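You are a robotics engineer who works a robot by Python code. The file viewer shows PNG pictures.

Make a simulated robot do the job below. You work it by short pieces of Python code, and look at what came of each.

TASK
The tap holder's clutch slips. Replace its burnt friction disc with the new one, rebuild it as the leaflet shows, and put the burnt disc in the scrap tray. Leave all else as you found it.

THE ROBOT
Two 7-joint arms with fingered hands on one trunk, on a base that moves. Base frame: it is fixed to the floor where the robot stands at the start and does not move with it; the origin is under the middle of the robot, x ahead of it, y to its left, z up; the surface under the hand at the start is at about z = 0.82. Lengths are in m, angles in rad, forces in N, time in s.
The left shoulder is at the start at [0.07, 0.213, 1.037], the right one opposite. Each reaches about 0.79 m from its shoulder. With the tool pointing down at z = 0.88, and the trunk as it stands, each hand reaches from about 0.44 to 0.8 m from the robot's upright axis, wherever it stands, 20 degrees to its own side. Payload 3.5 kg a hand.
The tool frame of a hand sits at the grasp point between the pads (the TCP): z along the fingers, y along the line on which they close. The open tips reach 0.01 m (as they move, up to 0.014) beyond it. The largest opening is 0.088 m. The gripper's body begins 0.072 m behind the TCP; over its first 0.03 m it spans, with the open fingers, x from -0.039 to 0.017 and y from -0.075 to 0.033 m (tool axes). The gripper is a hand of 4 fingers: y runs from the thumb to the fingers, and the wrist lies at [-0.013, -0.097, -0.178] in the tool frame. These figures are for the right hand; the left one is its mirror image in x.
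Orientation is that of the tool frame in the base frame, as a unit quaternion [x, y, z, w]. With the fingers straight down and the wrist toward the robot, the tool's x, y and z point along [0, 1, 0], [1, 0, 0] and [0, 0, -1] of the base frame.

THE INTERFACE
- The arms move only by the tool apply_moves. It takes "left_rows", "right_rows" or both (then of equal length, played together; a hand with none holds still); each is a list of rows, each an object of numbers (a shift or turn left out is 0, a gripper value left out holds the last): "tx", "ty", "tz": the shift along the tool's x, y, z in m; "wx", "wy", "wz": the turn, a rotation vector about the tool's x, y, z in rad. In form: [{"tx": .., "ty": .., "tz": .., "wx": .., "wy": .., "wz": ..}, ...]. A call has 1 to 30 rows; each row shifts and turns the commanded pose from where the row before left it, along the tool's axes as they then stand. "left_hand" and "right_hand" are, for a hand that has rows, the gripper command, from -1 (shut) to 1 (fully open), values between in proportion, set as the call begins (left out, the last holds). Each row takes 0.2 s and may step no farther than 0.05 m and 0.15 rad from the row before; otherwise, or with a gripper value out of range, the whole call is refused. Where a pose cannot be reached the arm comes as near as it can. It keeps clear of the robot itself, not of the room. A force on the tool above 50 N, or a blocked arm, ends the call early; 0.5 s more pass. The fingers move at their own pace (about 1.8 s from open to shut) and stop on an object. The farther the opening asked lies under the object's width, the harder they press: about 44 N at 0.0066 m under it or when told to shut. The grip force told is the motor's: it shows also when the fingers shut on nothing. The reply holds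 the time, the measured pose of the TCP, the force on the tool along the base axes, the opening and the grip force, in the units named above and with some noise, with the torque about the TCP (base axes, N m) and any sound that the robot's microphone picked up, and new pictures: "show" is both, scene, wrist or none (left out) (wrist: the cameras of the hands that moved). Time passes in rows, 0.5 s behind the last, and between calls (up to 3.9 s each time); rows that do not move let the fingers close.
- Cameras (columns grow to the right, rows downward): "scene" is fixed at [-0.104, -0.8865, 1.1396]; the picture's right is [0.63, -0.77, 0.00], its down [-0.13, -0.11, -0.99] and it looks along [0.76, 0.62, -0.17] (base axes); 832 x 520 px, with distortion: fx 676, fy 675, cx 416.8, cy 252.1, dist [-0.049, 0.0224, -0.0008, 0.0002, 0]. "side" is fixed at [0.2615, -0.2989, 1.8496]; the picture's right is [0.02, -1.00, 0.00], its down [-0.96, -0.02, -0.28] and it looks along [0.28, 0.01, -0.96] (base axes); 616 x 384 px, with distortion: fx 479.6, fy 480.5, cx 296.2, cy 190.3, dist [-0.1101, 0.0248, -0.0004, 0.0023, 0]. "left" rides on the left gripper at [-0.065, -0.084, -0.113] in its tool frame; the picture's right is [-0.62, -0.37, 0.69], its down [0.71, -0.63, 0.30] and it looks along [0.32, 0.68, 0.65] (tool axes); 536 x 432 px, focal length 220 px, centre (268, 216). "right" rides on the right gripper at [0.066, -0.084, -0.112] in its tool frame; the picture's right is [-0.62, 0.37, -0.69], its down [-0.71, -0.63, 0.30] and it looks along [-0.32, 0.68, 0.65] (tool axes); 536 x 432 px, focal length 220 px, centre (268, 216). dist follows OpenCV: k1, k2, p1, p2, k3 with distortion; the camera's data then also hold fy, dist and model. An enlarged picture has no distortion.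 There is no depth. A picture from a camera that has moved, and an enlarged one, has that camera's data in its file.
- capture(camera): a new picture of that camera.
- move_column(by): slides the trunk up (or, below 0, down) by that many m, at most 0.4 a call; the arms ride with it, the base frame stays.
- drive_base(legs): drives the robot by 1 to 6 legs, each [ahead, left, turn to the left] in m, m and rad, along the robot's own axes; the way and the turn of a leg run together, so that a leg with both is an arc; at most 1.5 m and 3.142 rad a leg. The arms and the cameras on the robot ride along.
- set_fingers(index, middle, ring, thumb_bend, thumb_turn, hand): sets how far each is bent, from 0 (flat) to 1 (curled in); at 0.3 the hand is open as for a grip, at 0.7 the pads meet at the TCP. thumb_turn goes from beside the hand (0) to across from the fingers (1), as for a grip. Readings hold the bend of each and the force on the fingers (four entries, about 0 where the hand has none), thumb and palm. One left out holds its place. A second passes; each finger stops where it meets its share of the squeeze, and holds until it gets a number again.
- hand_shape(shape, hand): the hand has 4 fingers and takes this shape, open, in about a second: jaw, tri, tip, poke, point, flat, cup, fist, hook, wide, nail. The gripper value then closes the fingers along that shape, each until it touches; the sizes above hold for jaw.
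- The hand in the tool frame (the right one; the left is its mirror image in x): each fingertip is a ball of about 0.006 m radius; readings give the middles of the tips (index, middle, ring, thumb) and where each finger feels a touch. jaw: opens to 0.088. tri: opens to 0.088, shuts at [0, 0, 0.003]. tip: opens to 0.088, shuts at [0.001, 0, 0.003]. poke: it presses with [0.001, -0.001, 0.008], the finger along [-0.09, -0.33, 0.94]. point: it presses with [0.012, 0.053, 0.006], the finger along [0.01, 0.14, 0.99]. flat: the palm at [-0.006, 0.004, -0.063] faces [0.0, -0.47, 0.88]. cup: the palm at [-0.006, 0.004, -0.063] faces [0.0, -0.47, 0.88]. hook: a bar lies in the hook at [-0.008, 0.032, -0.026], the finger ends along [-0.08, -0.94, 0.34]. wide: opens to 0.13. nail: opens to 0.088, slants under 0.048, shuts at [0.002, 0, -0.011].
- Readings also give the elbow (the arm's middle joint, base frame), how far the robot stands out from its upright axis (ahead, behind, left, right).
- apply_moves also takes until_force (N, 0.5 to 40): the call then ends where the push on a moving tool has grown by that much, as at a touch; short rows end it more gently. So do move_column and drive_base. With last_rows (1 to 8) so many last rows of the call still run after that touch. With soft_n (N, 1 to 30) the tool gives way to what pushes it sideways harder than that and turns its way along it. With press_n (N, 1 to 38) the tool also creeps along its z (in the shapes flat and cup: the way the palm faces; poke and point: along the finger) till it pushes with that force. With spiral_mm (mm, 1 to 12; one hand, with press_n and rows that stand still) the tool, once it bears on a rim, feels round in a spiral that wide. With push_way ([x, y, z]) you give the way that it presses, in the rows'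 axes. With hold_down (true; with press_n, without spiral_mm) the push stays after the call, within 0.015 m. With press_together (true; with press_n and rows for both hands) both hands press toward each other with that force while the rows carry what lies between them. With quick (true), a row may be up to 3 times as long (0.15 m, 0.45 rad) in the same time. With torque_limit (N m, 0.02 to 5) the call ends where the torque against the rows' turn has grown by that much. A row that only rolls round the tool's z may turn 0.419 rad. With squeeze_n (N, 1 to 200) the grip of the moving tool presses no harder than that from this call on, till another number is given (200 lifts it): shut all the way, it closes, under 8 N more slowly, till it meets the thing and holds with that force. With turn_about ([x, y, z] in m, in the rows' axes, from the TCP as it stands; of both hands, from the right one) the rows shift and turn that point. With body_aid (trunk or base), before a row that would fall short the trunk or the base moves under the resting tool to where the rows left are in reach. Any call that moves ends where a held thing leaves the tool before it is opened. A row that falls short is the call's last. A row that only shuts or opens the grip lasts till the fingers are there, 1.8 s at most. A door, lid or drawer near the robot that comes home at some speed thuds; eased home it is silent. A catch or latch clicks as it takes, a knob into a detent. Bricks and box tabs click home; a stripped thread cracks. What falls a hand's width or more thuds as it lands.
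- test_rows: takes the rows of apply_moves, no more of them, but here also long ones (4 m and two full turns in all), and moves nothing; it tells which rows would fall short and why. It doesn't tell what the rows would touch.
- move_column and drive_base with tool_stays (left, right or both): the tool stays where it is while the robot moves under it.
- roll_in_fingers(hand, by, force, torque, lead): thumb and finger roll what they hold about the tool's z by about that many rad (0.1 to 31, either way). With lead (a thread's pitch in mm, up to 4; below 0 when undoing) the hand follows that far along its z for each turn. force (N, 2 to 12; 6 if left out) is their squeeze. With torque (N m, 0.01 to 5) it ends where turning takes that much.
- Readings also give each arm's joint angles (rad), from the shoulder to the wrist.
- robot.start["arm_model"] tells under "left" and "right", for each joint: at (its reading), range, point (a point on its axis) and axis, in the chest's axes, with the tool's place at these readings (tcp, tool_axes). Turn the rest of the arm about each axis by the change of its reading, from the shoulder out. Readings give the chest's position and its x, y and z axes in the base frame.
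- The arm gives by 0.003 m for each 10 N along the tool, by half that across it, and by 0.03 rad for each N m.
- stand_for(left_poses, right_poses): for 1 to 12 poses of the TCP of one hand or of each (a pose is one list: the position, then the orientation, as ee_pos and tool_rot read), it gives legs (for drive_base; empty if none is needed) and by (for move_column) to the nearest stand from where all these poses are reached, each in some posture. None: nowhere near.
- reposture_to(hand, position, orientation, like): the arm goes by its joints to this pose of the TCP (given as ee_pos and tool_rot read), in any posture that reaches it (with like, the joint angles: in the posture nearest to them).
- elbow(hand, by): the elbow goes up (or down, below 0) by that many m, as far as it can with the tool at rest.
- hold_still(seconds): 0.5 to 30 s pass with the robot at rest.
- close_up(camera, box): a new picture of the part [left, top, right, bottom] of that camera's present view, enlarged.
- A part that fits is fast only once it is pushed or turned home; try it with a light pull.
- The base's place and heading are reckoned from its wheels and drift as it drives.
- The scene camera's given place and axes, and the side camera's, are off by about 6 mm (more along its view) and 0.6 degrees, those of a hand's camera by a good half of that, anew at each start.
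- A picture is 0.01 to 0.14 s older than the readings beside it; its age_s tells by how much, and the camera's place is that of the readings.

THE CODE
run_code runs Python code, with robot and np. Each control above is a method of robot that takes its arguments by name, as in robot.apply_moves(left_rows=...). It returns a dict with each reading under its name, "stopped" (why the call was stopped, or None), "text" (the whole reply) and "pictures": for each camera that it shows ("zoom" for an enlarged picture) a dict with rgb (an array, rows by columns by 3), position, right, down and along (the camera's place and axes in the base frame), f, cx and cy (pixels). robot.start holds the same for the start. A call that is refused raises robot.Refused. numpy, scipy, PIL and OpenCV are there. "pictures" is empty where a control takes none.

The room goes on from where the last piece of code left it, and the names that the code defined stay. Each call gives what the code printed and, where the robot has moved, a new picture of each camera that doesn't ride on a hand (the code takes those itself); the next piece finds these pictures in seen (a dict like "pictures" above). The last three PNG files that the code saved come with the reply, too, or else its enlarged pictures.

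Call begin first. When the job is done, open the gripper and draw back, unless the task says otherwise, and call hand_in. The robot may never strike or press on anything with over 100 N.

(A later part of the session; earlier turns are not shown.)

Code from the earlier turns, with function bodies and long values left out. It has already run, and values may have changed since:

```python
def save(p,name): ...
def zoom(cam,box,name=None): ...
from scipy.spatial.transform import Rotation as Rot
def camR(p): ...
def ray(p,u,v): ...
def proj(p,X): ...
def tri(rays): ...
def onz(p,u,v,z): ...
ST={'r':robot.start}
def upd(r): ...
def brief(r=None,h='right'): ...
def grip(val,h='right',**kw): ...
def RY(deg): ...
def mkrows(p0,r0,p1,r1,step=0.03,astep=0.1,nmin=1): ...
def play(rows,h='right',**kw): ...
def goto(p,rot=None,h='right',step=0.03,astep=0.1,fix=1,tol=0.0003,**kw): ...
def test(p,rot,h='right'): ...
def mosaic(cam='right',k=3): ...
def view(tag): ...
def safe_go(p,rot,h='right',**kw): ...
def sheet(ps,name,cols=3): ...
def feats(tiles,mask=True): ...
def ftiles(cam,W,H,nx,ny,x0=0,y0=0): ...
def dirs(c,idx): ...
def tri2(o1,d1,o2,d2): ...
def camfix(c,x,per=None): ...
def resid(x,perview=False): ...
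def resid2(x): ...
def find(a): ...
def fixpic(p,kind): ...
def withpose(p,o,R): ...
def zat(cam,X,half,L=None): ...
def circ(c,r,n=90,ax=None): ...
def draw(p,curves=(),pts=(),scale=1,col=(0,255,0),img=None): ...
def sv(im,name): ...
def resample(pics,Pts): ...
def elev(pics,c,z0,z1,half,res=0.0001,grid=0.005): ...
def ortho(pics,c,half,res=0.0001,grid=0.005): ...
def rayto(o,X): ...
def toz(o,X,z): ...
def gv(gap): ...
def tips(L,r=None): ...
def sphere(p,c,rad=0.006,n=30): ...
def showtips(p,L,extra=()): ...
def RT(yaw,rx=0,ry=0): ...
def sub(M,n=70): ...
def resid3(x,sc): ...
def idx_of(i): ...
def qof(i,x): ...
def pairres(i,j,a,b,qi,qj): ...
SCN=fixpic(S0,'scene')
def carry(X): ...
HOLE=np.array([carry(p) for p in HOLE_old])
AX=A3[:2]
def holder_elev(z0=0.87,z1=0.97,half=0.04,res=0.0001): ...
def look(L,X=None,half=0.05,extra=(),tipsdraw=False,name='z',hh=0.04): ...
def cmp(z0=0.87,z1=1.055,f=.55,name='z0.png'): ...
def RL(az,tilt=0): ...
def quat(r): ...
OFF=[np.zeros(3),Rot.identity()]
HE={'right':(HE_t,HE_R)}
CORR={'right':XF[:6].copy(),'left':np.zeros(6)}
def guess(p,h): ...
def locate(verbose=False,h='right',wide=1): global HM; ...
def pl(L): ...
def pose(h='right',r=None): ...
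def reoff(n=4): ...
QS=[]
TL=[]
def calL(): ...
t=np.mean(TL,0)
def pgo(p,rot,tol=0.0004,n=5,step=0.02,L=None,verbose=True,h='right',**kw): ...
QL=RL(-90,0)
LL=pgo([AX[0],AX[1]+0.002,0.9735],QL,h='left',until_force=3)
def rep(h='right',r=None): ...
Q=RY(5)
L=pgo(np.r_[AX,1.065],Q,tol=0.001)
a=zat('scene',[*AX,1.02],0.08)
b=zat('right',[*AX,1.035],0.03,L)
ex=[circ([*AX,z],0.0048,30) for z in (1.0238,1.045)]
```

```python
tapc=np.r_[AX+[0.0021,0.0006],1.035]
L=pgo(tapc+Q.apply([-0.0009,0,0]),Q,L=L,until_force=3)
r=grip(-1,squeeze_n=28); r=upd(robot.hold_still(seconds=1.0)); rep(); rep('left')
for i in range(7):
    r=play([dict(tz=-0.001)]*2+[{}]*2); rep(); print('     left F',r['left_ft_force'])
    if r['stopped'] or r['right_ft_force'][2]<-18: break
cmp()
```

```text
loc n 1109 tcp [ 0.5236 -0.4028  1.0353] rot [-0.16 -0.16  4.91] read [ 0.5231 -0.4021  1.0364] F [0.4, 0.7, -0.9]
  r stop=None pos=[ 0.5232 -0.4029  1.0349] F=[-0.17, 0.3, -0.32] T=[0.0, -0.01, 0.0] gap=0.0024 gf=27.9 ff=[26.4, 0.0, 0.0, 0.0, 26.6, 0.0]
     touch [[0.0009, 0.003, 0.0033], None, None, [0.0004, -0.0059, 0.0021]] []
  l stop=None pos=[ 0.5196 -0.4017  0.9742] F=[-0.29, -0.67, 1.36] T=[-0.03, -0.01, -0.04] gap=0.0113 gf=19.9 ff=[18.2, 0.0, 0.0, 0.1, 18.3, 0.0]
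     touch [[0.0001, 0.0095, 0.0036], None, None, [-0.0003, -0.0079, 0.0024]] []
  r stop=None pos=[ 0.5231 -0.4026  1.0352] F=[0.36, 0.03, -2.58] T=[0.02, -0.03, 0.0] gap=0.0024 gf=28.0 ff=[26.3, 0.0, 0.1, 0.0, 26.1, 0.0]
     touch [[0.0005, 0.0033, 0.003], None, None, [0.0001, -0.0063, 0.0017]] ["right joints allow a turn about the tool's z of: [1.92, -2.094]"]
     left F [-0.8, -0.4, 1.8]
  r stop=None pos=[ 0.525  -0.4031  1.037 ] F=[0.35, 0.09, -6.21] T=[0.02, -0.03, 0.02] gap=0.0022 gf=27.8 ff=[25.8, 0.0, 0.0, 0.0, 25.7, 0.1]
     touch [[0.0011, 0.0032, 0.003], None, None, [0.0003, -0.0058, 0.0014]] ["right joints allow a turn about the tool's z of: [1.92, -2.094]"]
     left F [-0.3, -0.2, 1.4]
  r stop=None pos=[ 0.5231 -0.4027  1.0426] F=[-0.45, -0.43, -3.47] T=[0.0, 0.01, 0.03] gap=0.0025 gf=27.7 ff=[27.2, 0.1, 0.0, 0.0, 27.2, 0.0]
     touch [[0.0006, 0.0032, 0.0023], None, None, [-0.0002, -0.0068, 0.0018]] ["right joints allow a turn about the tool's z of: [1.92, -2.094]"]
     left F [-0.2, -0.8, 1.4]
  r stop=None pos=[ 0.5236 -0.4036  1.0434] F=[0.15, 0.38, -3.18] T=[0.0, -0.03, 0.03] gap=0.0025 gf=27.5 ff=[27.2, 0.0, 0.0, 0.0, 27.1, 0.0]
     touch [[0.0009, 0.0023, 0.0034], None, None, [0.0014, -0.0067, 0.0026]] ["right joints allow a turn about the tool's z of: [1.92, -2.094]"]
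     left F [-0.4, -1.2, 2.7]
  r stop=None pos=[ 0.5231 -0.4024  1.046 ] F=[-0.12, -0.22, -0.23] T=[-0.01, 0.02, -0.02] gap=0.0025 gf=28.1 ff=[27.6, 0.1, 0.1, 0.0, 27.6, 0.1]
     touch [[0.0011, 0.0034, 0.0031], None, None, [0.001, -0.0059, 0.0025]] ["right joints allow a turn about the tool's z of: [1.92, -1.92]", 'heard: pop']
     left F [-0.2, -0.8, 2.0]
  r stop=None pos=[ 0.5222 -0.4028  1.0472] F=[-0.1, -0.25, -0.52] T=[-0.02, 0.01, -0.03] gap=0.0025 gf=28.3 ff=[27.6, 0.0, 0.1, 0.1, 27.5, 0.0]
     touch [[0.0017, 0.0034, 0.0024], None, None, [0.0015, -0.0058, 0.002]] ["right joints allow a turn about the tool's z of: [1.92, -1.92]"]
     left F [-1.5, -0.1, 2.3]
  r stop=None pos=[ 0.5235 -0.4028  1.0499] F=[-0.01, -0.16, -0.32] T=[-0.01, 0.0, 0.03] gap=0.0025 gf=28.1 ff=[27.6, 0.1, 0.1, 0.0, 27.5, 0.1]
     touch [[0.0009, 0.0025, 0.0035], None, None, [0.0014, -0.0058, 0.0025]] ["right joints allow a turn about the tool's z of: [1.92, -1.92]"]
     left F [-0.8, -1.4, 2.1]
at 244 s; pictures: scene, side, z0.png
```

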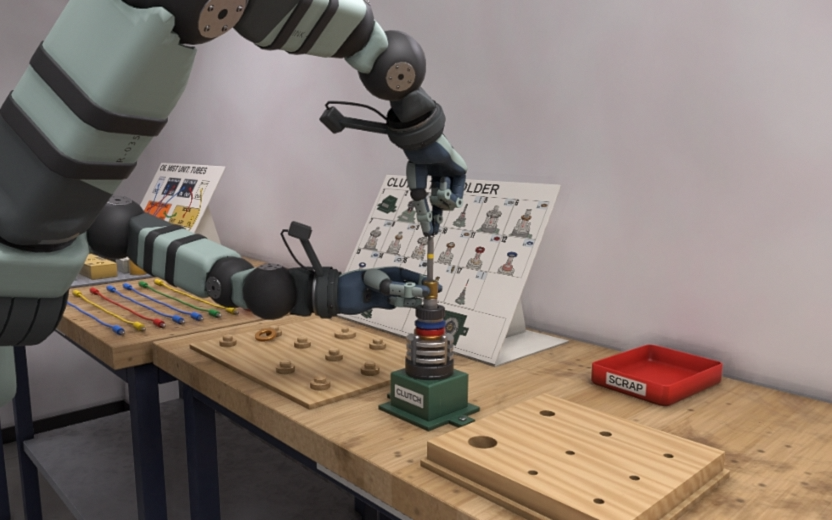

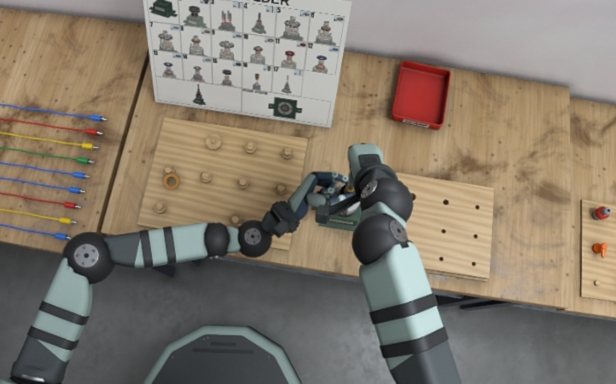

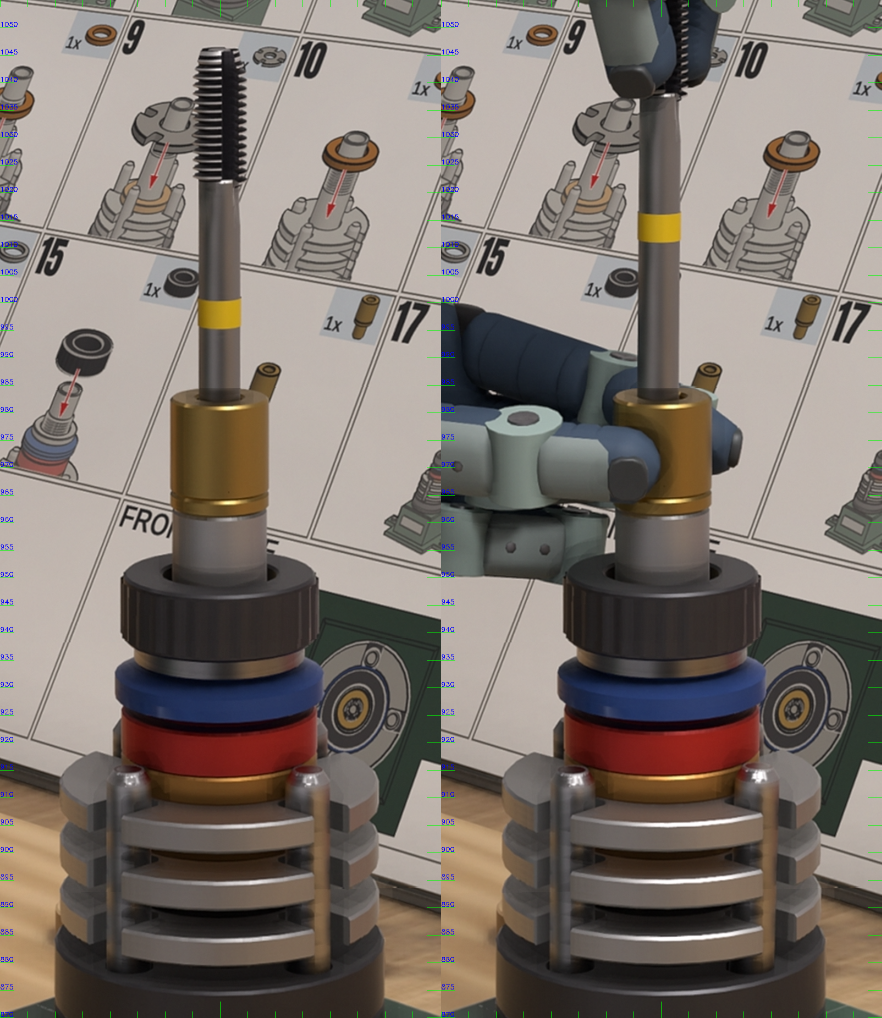

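```python
r=play([dict(tz=-0.004)]*5+[{}]*2); rep()
L=locate(True); LL=locate(h='left')
def two(c,z0,z1,half=0.015,L=None,LL=None,res=0.0001,name='z0.png',side=False):
    X=np.r_[c[:2],(z0+z1)/2]; hh=max((z1-z0)*0.85,half*1.3)
    ims=[elev([zat('scene',X,hh)],c,z0,z1,half,res)]
    if L is not None: ims.append(elev([zat('right',X,hh,L)],c,z0,z1,half,res))
    if LL is not None: ims.append(elev([zat('left',X,hh,LL)],c,z0,z1,half,res))
    if side: ims.append(elev([zat('side',X,hh)],c,z0,z1,half,res))
    sheet(ims,name,len(ims))
    for o in [SCN['position']]+[x['o'] for x in (L,LL) if x is not None]:
        d=X-o; el=np.degrees(np.arctan2(-d[2],np.hypot(*d[:2]))); d[2]=0; d/=np.linalg.norm(d); print('  right dir',np.cross(d,[0,0,1])[:2],'elev',round(el,1))
two(AX,0.975,1.06,0.02,L,LL)
```

```text
STOP: stopped in row 7 (right hand): the held thing left the tool; the commanded pose is now the measured one
  r stop=stopped in row 7 (right hand): the held thing left the tool; the commanded pose is now the measured one pos=[ 0.5242 -0.4019  1.0695] F=[-0.4, -0.31, 0.48] T=[0.0, 0.0, 0.01] gap=0.0 gf=18.0 ff=[0.0, 0.0, 0.0, 0.0, 0.0, 0.1]
     touch None ["right joints allow a turn about the tool's z of: [1.745, -1.92]", 'heard: thud', 'stopped in row 7 (right hand): the held thing left the tool; the commanded pose is now the measured one']
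  loc n 950 tcp [ 0.5248 -0.4021  1.069 ] rot [-0.18 -0.11  4.89] read [ 0.5242 -0.4019  1.0695] F [-0.4, -0.31, 0.48]
  right dir [ 0.6124 -0.7905] elev 9.2
  right dir [-0.5542 -0.8324] elev 58.8
  right dir [-0.8156 -0.5787] elev 8.1
at 246 s; pictures: scene, side, z0.png
```

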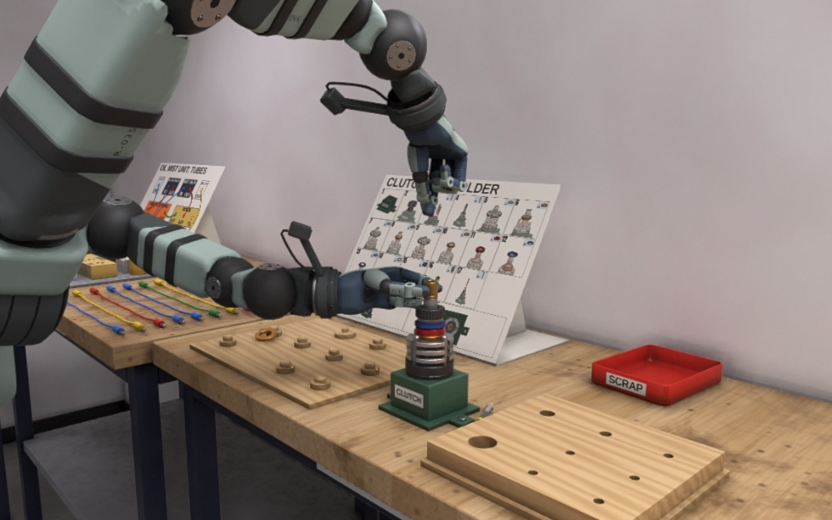

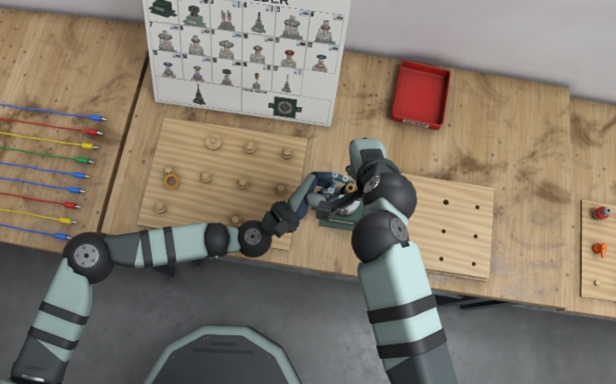

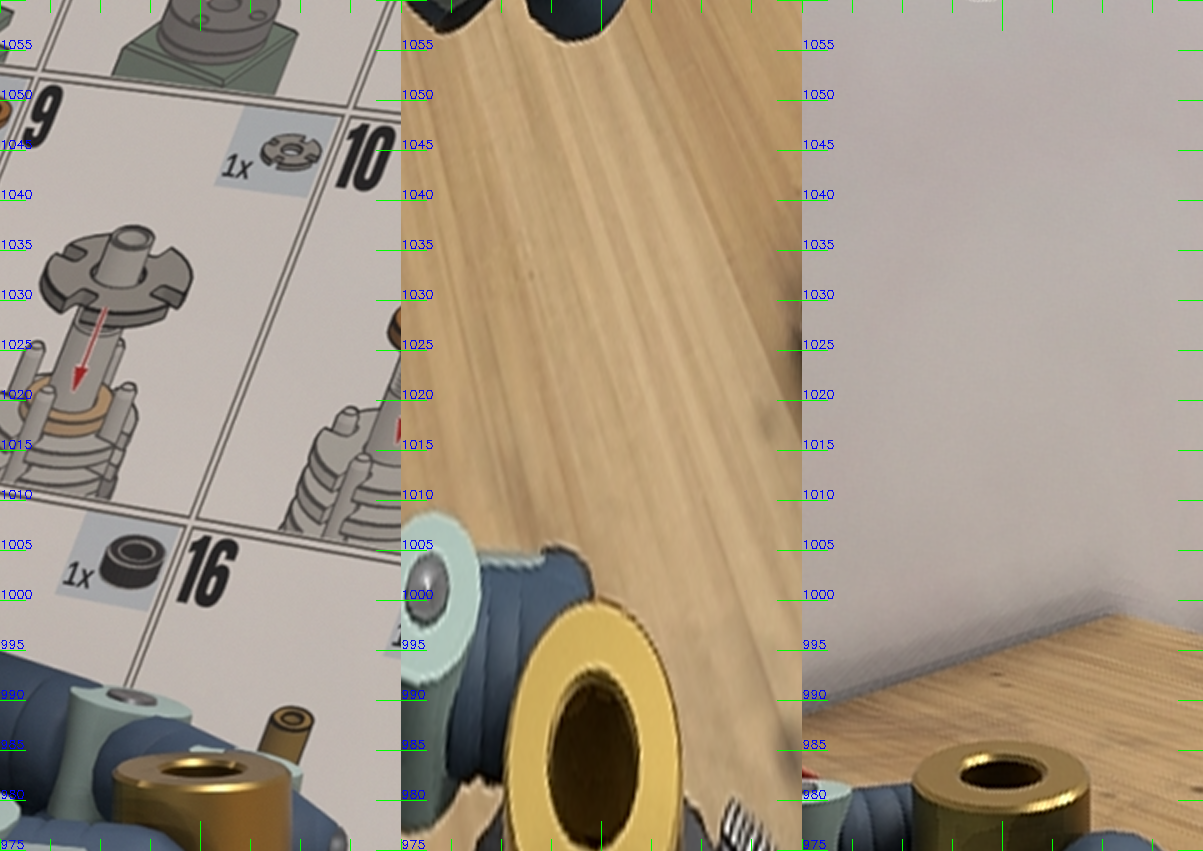

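```python
grip(gv(0.03))
L=locate()
save(robot.capture(camera='right')['pictures']['right'],'z0.png')
sv(zat('scene',[0.53,-0.48,0.83],0.08)['rgb'],'z1.png')
sv(zat('right',[0.53,-0.48,0.83],0.09,L)['rgb'],'z2.png')
```

```text
at 248 s; pictures: scene, side, z0.png, z1.png, z2.png
```

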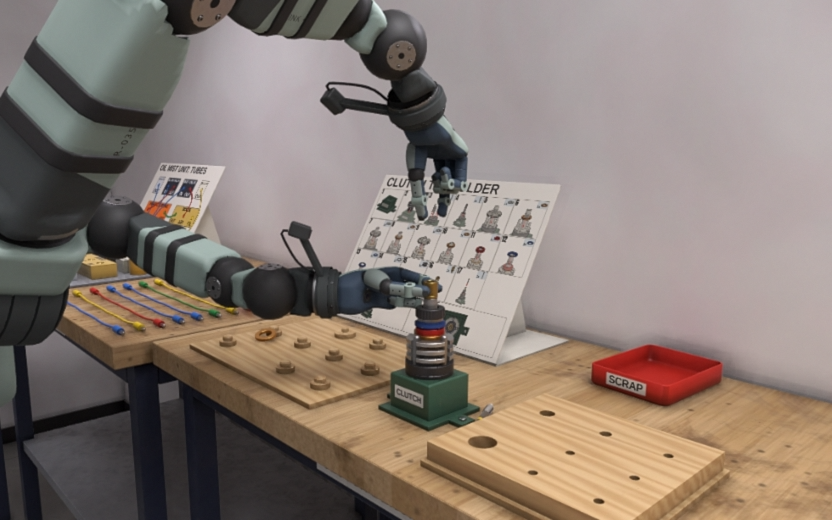

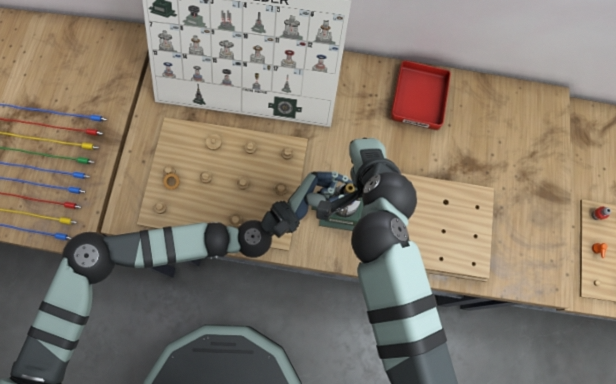

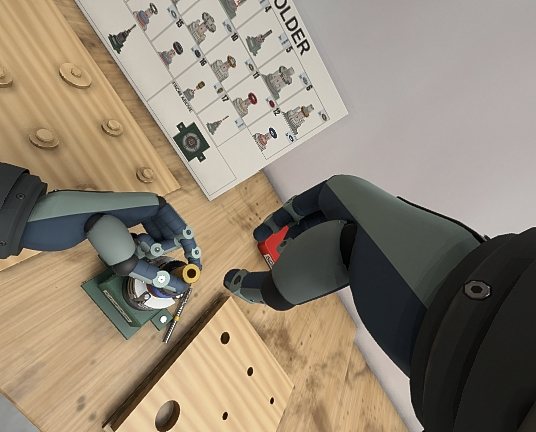

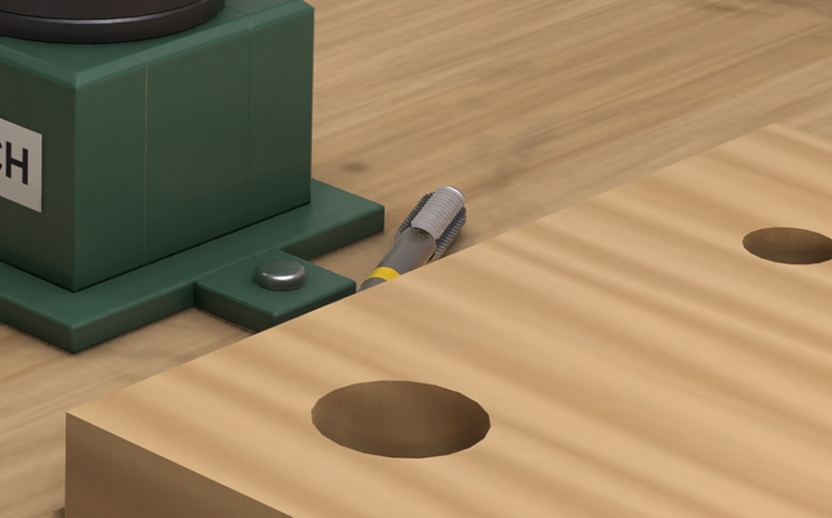

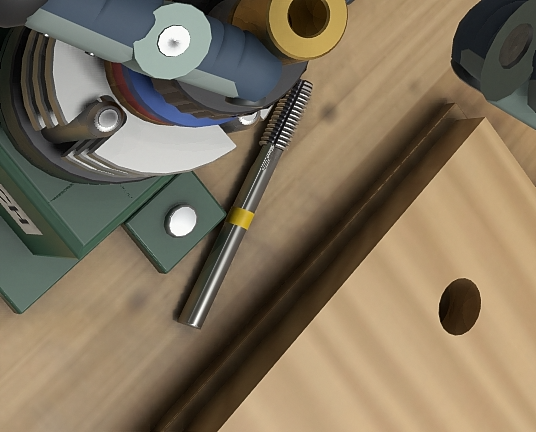

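```python
grip(gv(0.056),'left')
goto([AX[0],AX[1]+0.035,0.975],QL,'left',fix=0)
QL=RL(-90,15)
NUTZ=0.9445
LL=pgo([AX[0],AX[1]+0.035,0.955],QL,h='left',tol=0.001)
LL=pgo(np.r_[AX,NUTZ+0.0005]-QL.apply([0,0,0.003]),QL,h='left',L=LL,until_force=3)
sheet([zat('scene',[*AX,0.94],0.07),zat('left',[*AX,0.945],0.05,LL)],'z0.png',2)
```

```text
loc n 126 tcp [ 0.5212 -0.3685  0.9552] rot [-75.08   0.17  -0.03] read [ 0.5205 -0.3666  0.9549] F [0.8, 1.0, -0.1]
  loc n 102 tcp [ 0.5207 -0.3997  0.9455] rot [-75.15  -0.09  -0.07] read [ 0.5199 -0.4     0.946 ] F [0.6, -0.3, -0.3]
at 256 s; pictures: scene, side, z0.png
```

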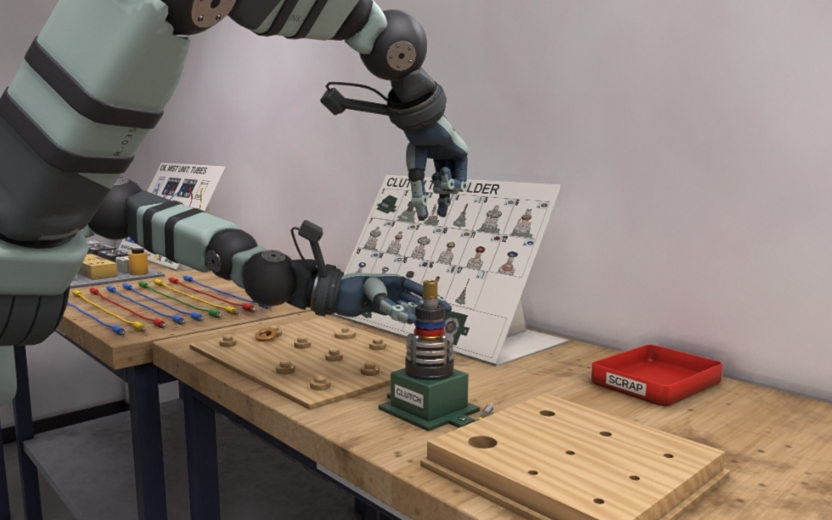

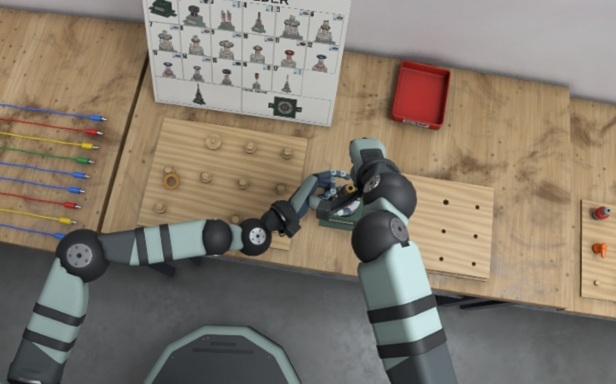

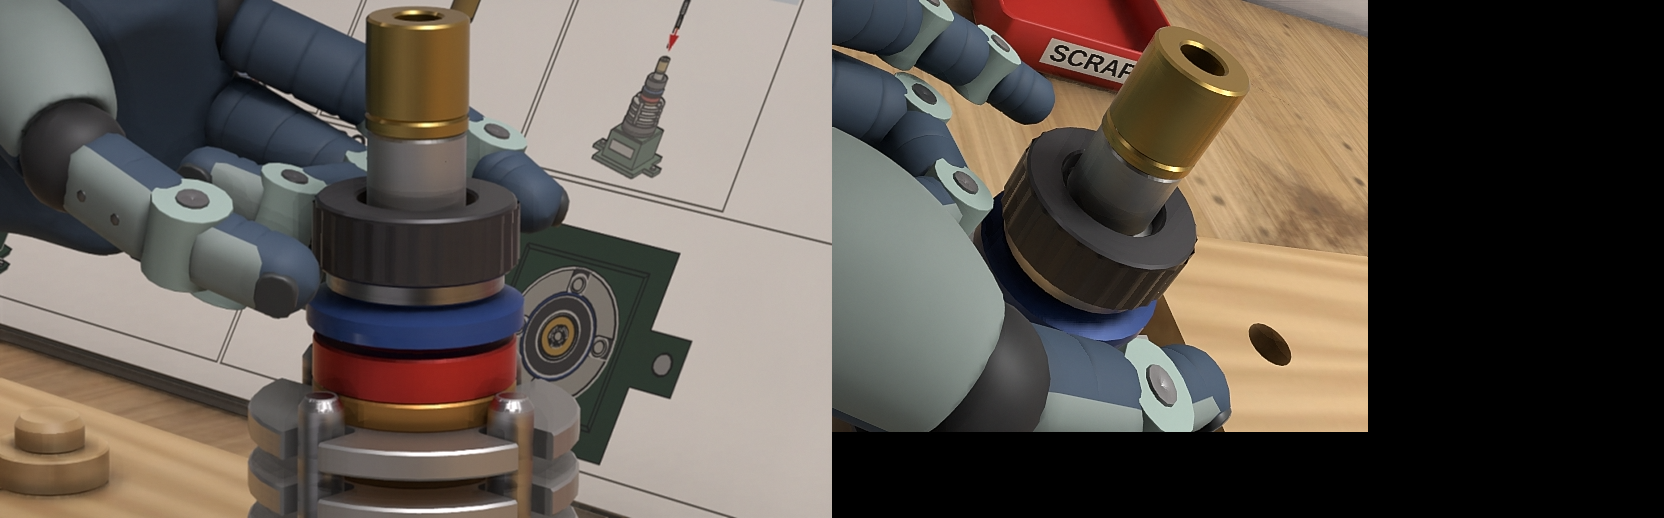

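```python
grip(-1,'left',squeeze_n=14); upd(robot.hold_still(seconds=1.0)); rep('left')
upd(robot.hand_shape(shape='tri',hand='right')); grip(gv(0.034))
Q=RY(5)
def cen(D):   # centre of a round part of diameter D in the tri grip (tool frame)
    R=D/2+0.005; return np.array([-0.0003,(R-np.sqrt(R*R-0.0076**2))/2,0])
L=pgo(np.r_[AX,1.005]-Q.apply(cen(0.018)),Q,tol=0.001)
L=pgo(np.r_[AX,0.978]-Q.apply(cen(0.018)),Q,L=L,until_force=3)
r=grip(-1,squeeze_n=12); r=upd(robot.hold_still(seconds=1.0)); rep(); print(r['right_fingertips'])
sheet([zat('scene',[*AX,0.965],0.07),zat('right',[*AX,0.97],0.04,L)],'z0.png',2)
```

```text
l stop=None pos=[ 0.5205 -0.3989  0.946 ] F=[1.49, 0.28, 0.33] T=[0.0, 0.0, 0.03] gap=0.0279 gf=14.3 ff=[13.5, 0.1, 0.0, 0.0, 11.8, 0.1]
     touch [[-0.0007, 0.016, 0.0034], None, None, [0.0002, -0.016, 0.002]] []
  loc n 671 tcp [ 0.5202 -0.4033  1.0053] rot [-0.05  0.02  4.91] read [ 0.5198 -0.4039  1.0059] F [-0.3, 0.7, -0.6]
  loc n 556 tcp [ 0.5201 -0.4033  0.9779] rot [0.11 0.18 4.9 ] read [ 0.519  -0.4035  0.9798] F [0.2, -1.1, -0.3]
  r stop=None pos=[ 0.519  -0.4034  0.9795] F=[0.01, 0.65, 0.08] T=[-0.01, 0.04, -0.01] gap=0.0125 gf=8.4 ff=[4.1, 3.1, 0.0, 0.0, 7.1, 0.0]
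     touch [[0.0045, 0.0078, 0.0022], [-0.005, 0.0066, 0.0028], None, [0.0005, -0.008, 0.0023]] []
[[0.0072, 0.0113, 0.0031], [-0.008, 0.0097, 0.0029], [-0.0204, -0.005, -0.0545], [0.0003, -0.013, 0.0007]]
at 271 s; pictures: scene, side, z0.png
```

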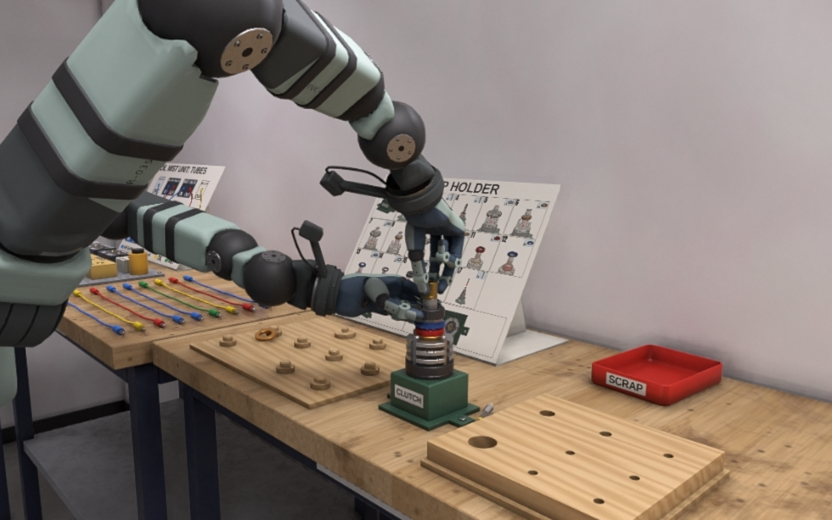

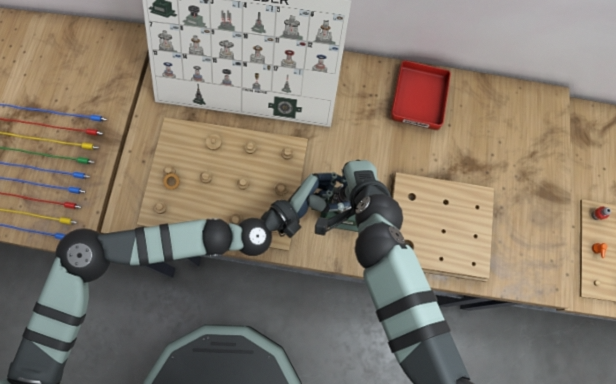

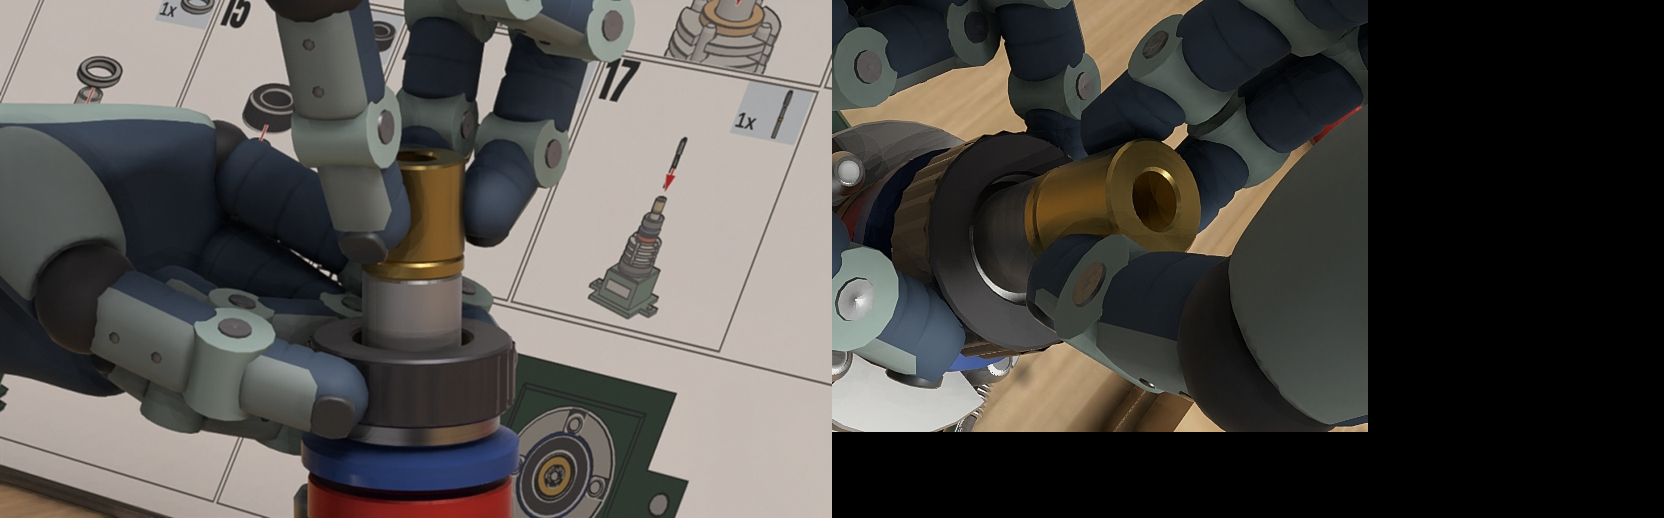

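```python
for i in range(5):
    r=play([dict(tz=-0.001)]*2+[{}]*2,squeeze_n=16); rep(); print('     left F',r['left_ft_force'])
    if r['stopped'] or r['right_ft_force'][2]<-18 or 'pop' in r['text']: break
cmp(0.87,1.01,0.7)
```

```text
r stop=None pos=[ 0.519  -0.404   0.9799] F=[-1.83, 0.37, -2.09] T=[-0.01, 0.0, -0.06] gap=0.009 gf=16.2 ff=[7.0, 6.1, 0.1, 0.1, 14.3, 0.1]
     touch [[0.0054, 0.0068, 0.0034], [-0.005, 0.0065, 0.0049], None, [-0.0004, -0.0084, 0.0019]] ["right joints allow a turn about the tool's z of: [2.793, -2.443]"]
     left F [2.3, 0.1, -0.9]
  r stop=None pos=[ 0.5207 -0.404   0.9796] F=[-2.42, -0.83, -5.25] T=[-0.06, -0.02, -0.04] gap=0.0094 gf=15.2 ff=[6.9, 6.9, 0.0, 0.0, 14.1, 0.1]
     touch [[0.0061, 0.0069, 0.0027], [-0.005, 0.0073, 0.0049], None, [0.0, -0.008, 0.0026]] ["right joints allow a turn about the tool's z of: [2.793, -2.443]"]
     left F [3.1, 1.4, 0.2]
  r stop=None pos=[ 0.5189 -0.4038  0.9797] F=[-1.1, -2.76, -8.69] T=[0.01, -0.03, -0.06] gap=0.0094 gf=16.0 ff=[6.6, 8.1, 0.0, 0.0, 13.2, 0.1]
     touch [[0.0063, 0.0073, 0.0025], [-0.0046, 0.0072, 0.0057], None, [-0.0002, -0.0082, 0.0018]] ["right joints allow a turn about the tool's z of: [2.094, -2.443]"]
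     left F [1.4, 2.0, 0.8]
  r stop=None pos=[ 0.5188 -0.4016  0.986 ] F=[-0.09, 0.08, 0.08] T=[-0.03, 0.0, -0.02] gap=0.01 gf=15.6 ff=[7.2, 8.5, 0.1, 0.0, 13.8, 0.0]
     touch [[0.0062, 0.0073, 0.0035], [-0.0049, 0.0081, 0.0041], None, [-0.0023, -0.0085, 0.0024]] ["right joints allow a turn about the tool's z of: [2.094, -2.443]", 'heard: pop']
     left F [1.2, 1.0, 0.2]
at 275 s; pictures: scene, side, z0.png
```

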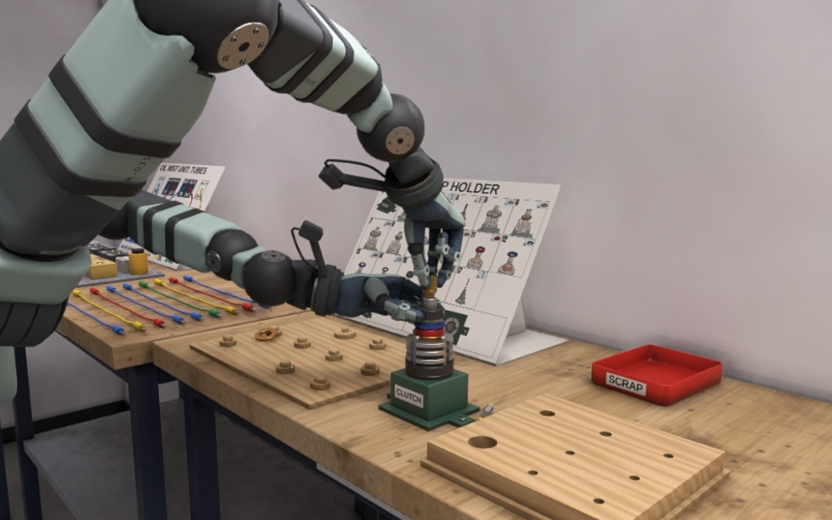

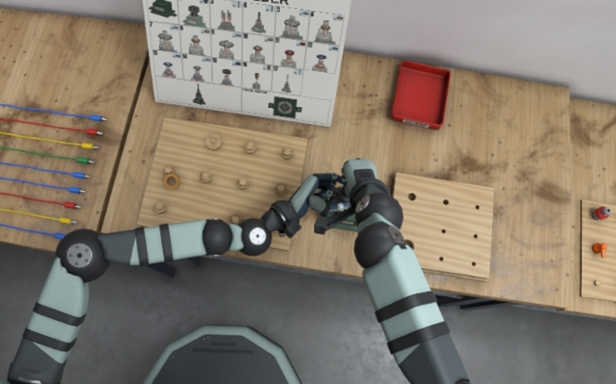

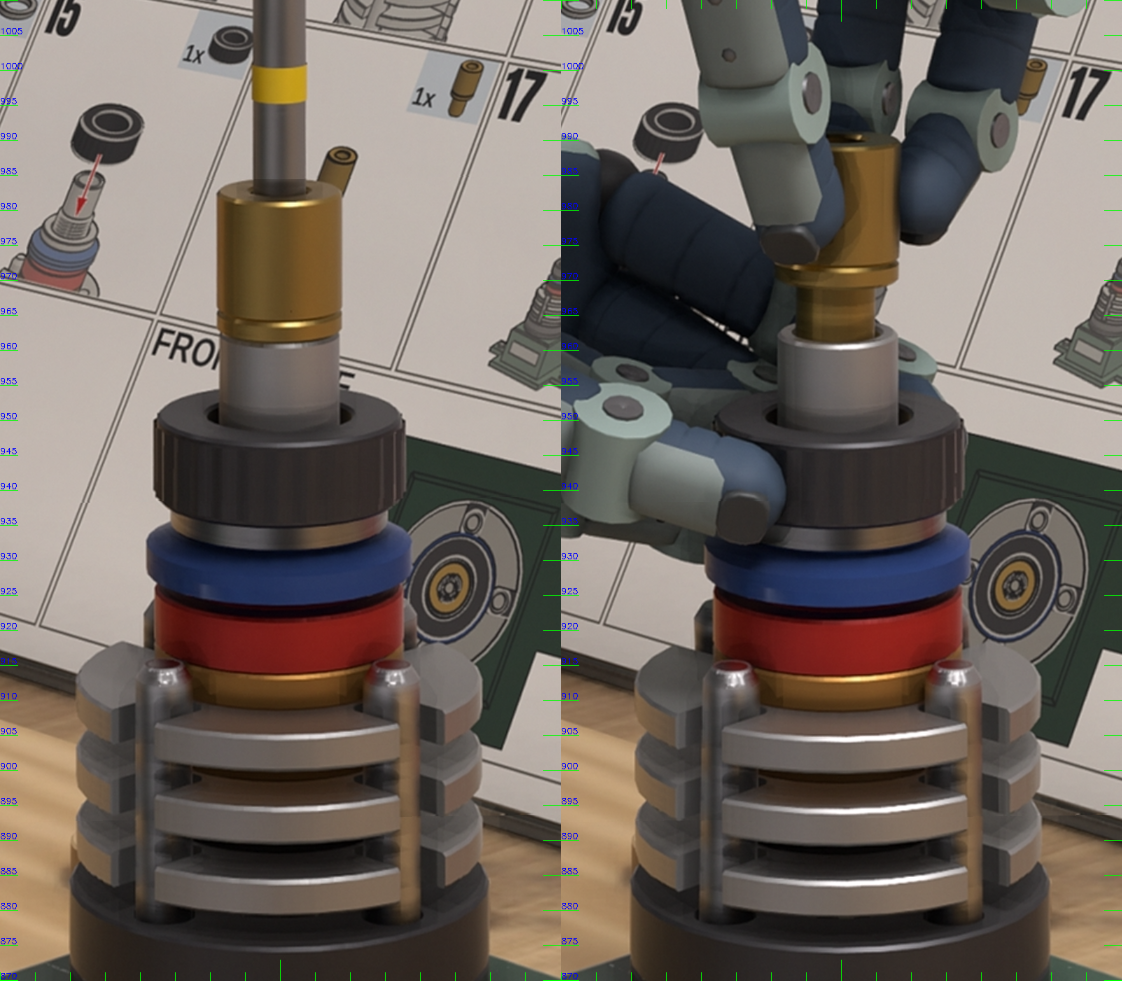

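```python
r=play([{}]*6,squeeze_n=7); rep()
for i in range(3):
    r=play([dict(tz=-0.002)]*3+[{}]*2); rep()
    if r['stopped']: break
L=locate(True); LL=locate(h='left')
two(AX,0.955,1.015,0.02,L,LL)
```

```text
r stop=None pos=[ 0.5186 -0.403   0.985 ] F=[0.16, -0.29, -0.01] T=[0.0, -0.01, 0.02] gap=0.0112 gf=5.2 ff=[3.4, 3.4, 0.0, 0.0, 4.8, 0.1]
     touch [[0.0057, 0.0081, 0.0029], [-0.0045, 0.0065, 0.0031], None, [-0.0014, -0.0083, 0.0021]] ["right joints allow a turn about the tool's z of: [2.094, -2.443]"]
  r stop=None pos=[ 0.5204 -0.4033  0.9915] F=[-0.07, 0.35, -0.47] T=[0.01, 0.0, 0.02] gap=0.0111 gf=5.0 ff=[3.1, 2.9, 0.1, 0.1, 4.2, 0.0]
     touch [[0.0056, 0.0077, 0.0027], [-0.0049, 0.0073, 0.003], None, [-0.0014, -0.0094, 0.0022]] ["right joints allow a turn about the tool's z of: [2.094, -2.443]"]
  r stop=None pos=[ 0.5188 -0.4024  0.9968] F=[0.29, -0.25, -0.45] T=[0.01, -0.01, 0.02] gap=0.0103 gf=4.5 ff=[3.1, 2.8, 0.0, 0.1, 4.1, 0.1]
     touch [[0.0047, 0.0072, 0.003], [-0.0054, 0.0074, 0.0032], None, [-0.001, -0.0094, 0.0032]] ["right joints allow a turn about the tool's z of: [2.094, -2.269]"]
  r stop=None pos=[ 0.5204 -0.4018  1.0045] F=[-0.24, 0.0, -0.06] T=[-0.01, 0.04, -0.03] gap=0.0103 gf=5.5 ff=[3.2, 2.8, 0.0, 0.0, 4.1, 0.0]
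     touch [[0.0052, 0.0065, 0.0028], [-0.0054, 0.0063, 0.0028], None, [-0.0014, -0.0085, 0.0023]] ["right joints allow a turn about the tool's z of: [2.094, -2.269]"]
  loc n 684 tcp [ 0.5204 -0.4023  1.0031] rot [0.1  0.19 4.91] read [ 0.5204 -0.4018  1.0045] F [-0.24, 0.0, -0.06]
  right dir [ 0.6124 -0.7905] elev 11.4
  right dir [-0.5317 -0.8469] elev 52.1
  right dir [-0.7668 -0.6418] elev 22.1
at 280 s; pictures: scene, side, z0.png
```

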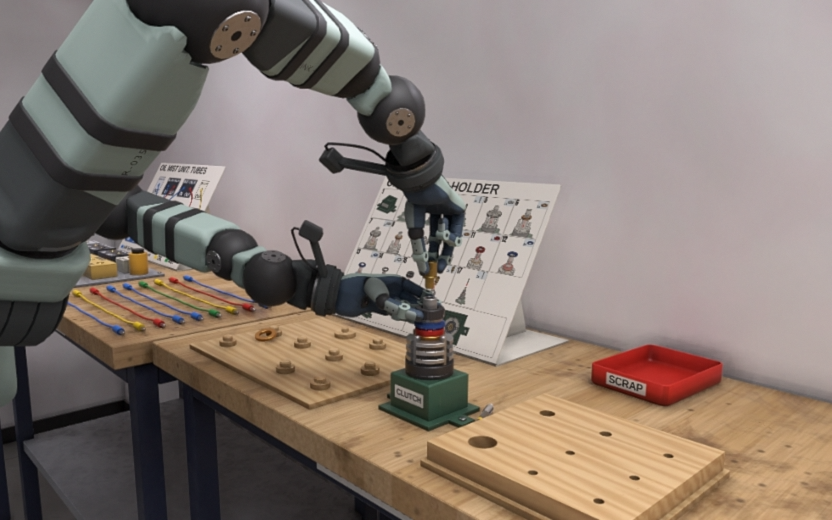

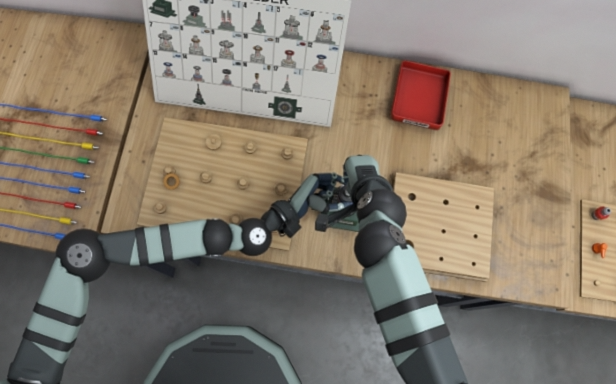

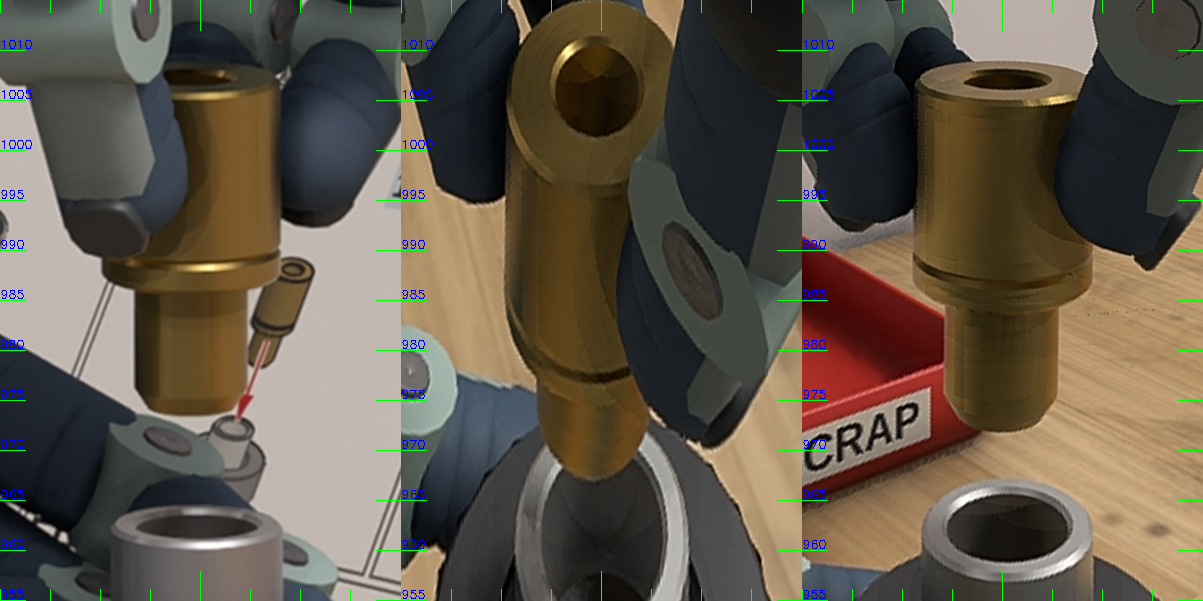

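```python
Q=RY(-10); H1=HOLE[1]
safe_go([0.525,-0.50,1.01],RY(0),fix=0,step=0.02)
safe_go([*H1[:2],0.93],Q,fix=0,step=0.02)
L=pgo([*H1[:2],0.8466+0.0287+0.004],Q); rep()
two(H1,0.838,0.885,0.018,L)
```

```text
loc n 364 tcp [ 0.5355 -0.6275  0.8789] rot [-0.11 -0.05 -9.82] read [ 0.5335 -0.6283  0.8799] F [0.1, 0.3, -0.2]
  r stop=None pos=[ 0.5335 -0.6283  0.8799] F=[0.1, 0.3, -0.2] T=[0.0, 0.01, 0.0] gap=0.0104 gf=5.1 ff=[3.3, 3.0, 0.0, 0.0, 4.7, 0.1]
     touch [[0.005, 0.0067, 0.0034], [-0.0048, 0.0072, 0.0027], None, [0.0005, -0.0092, 0.0016]] ["right joints allow a turn about the tool's z of: [1.745, -1.047]"]
  right dir [ 0.3788 -0.9255] elev 22.2
  right dir [-0.7294 -0.6841] elev 52.0
at 286 s; pictures: scene, side, z0.png
```

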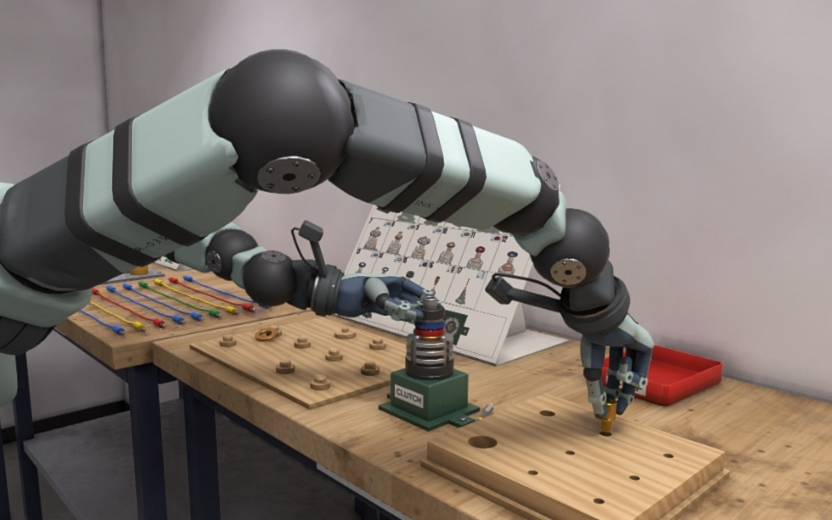

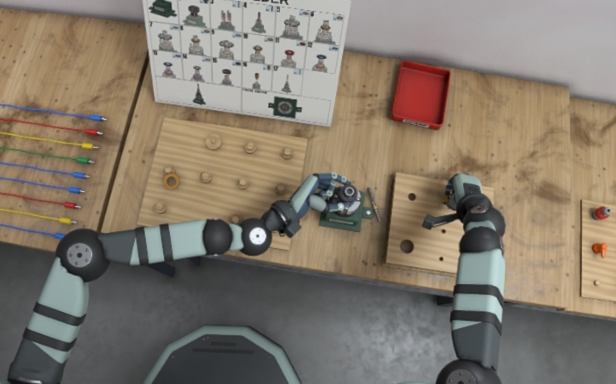

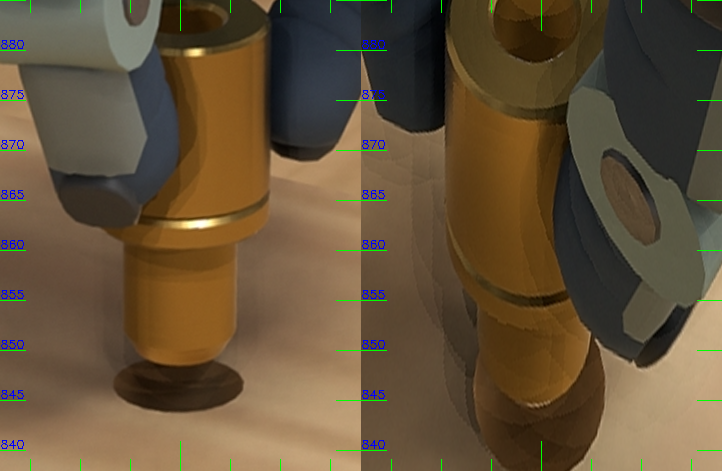

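```python
def down(d,step=0.0015,f=2.5,h='right',**kw):
    n=max(1,int(np.ceil(d/step))); p,r=pose(h); v=r.inv().apply([0,0,-d/n])
    r=play([dict(tx=float(v[0]),ty=float(v[1]),tz=float(v[2]))]*n,h,until_force=f,**kw); return r
def shift(v,step=0.004,h='right',still=2,**kw):
    v=np.array(v,float); n=max(1,int(np.ceil(np.linalg.norm(v)/step))); p,r=pose(h); v=r.inv().apply(v/n)
    return play([dict(tx=float(v[0]),ty=float(v[1]),tz=float(v[2]))]*n+[{}]*still,h,**kw)
r=down(0.0185); rep(); L=locate(True)
two(H1,0.838,0.885,0.018,L)
```

```text
r stop=None pos=[ 0.5348 -0.6269  0.8625] F=[-0.4, -0.1, 2.1] T=[-0.01, -0.03, -0.03] gap=0.0104 gf=4.7 ff=[3.3, 3.0, 0.1, 0.0, 4.8, 0.0]
     touch [[0.0049, 0.0069, 0.0028], [-0.0051, 0.0073, 0.0032], None, [-0.0012, -0.0084, 0.0027]] ["right joints allow a turn about the tool's z of: [1.745, -1.047]"]
  loc n 285 tcp [ 0.5362 -0.6267  0.8619] rot [-0.13 -0.12 -9.81] read [ 0.5348 -0.6269  0.8625] F [-0.4, -0.1, 2.1]
  right dir [ 0.3788 -0.9255] elev 22.2
  right dir [-0.7363 -0.6767] elev 48.0
at 289 s; pictures: scene, side, z0.png
```

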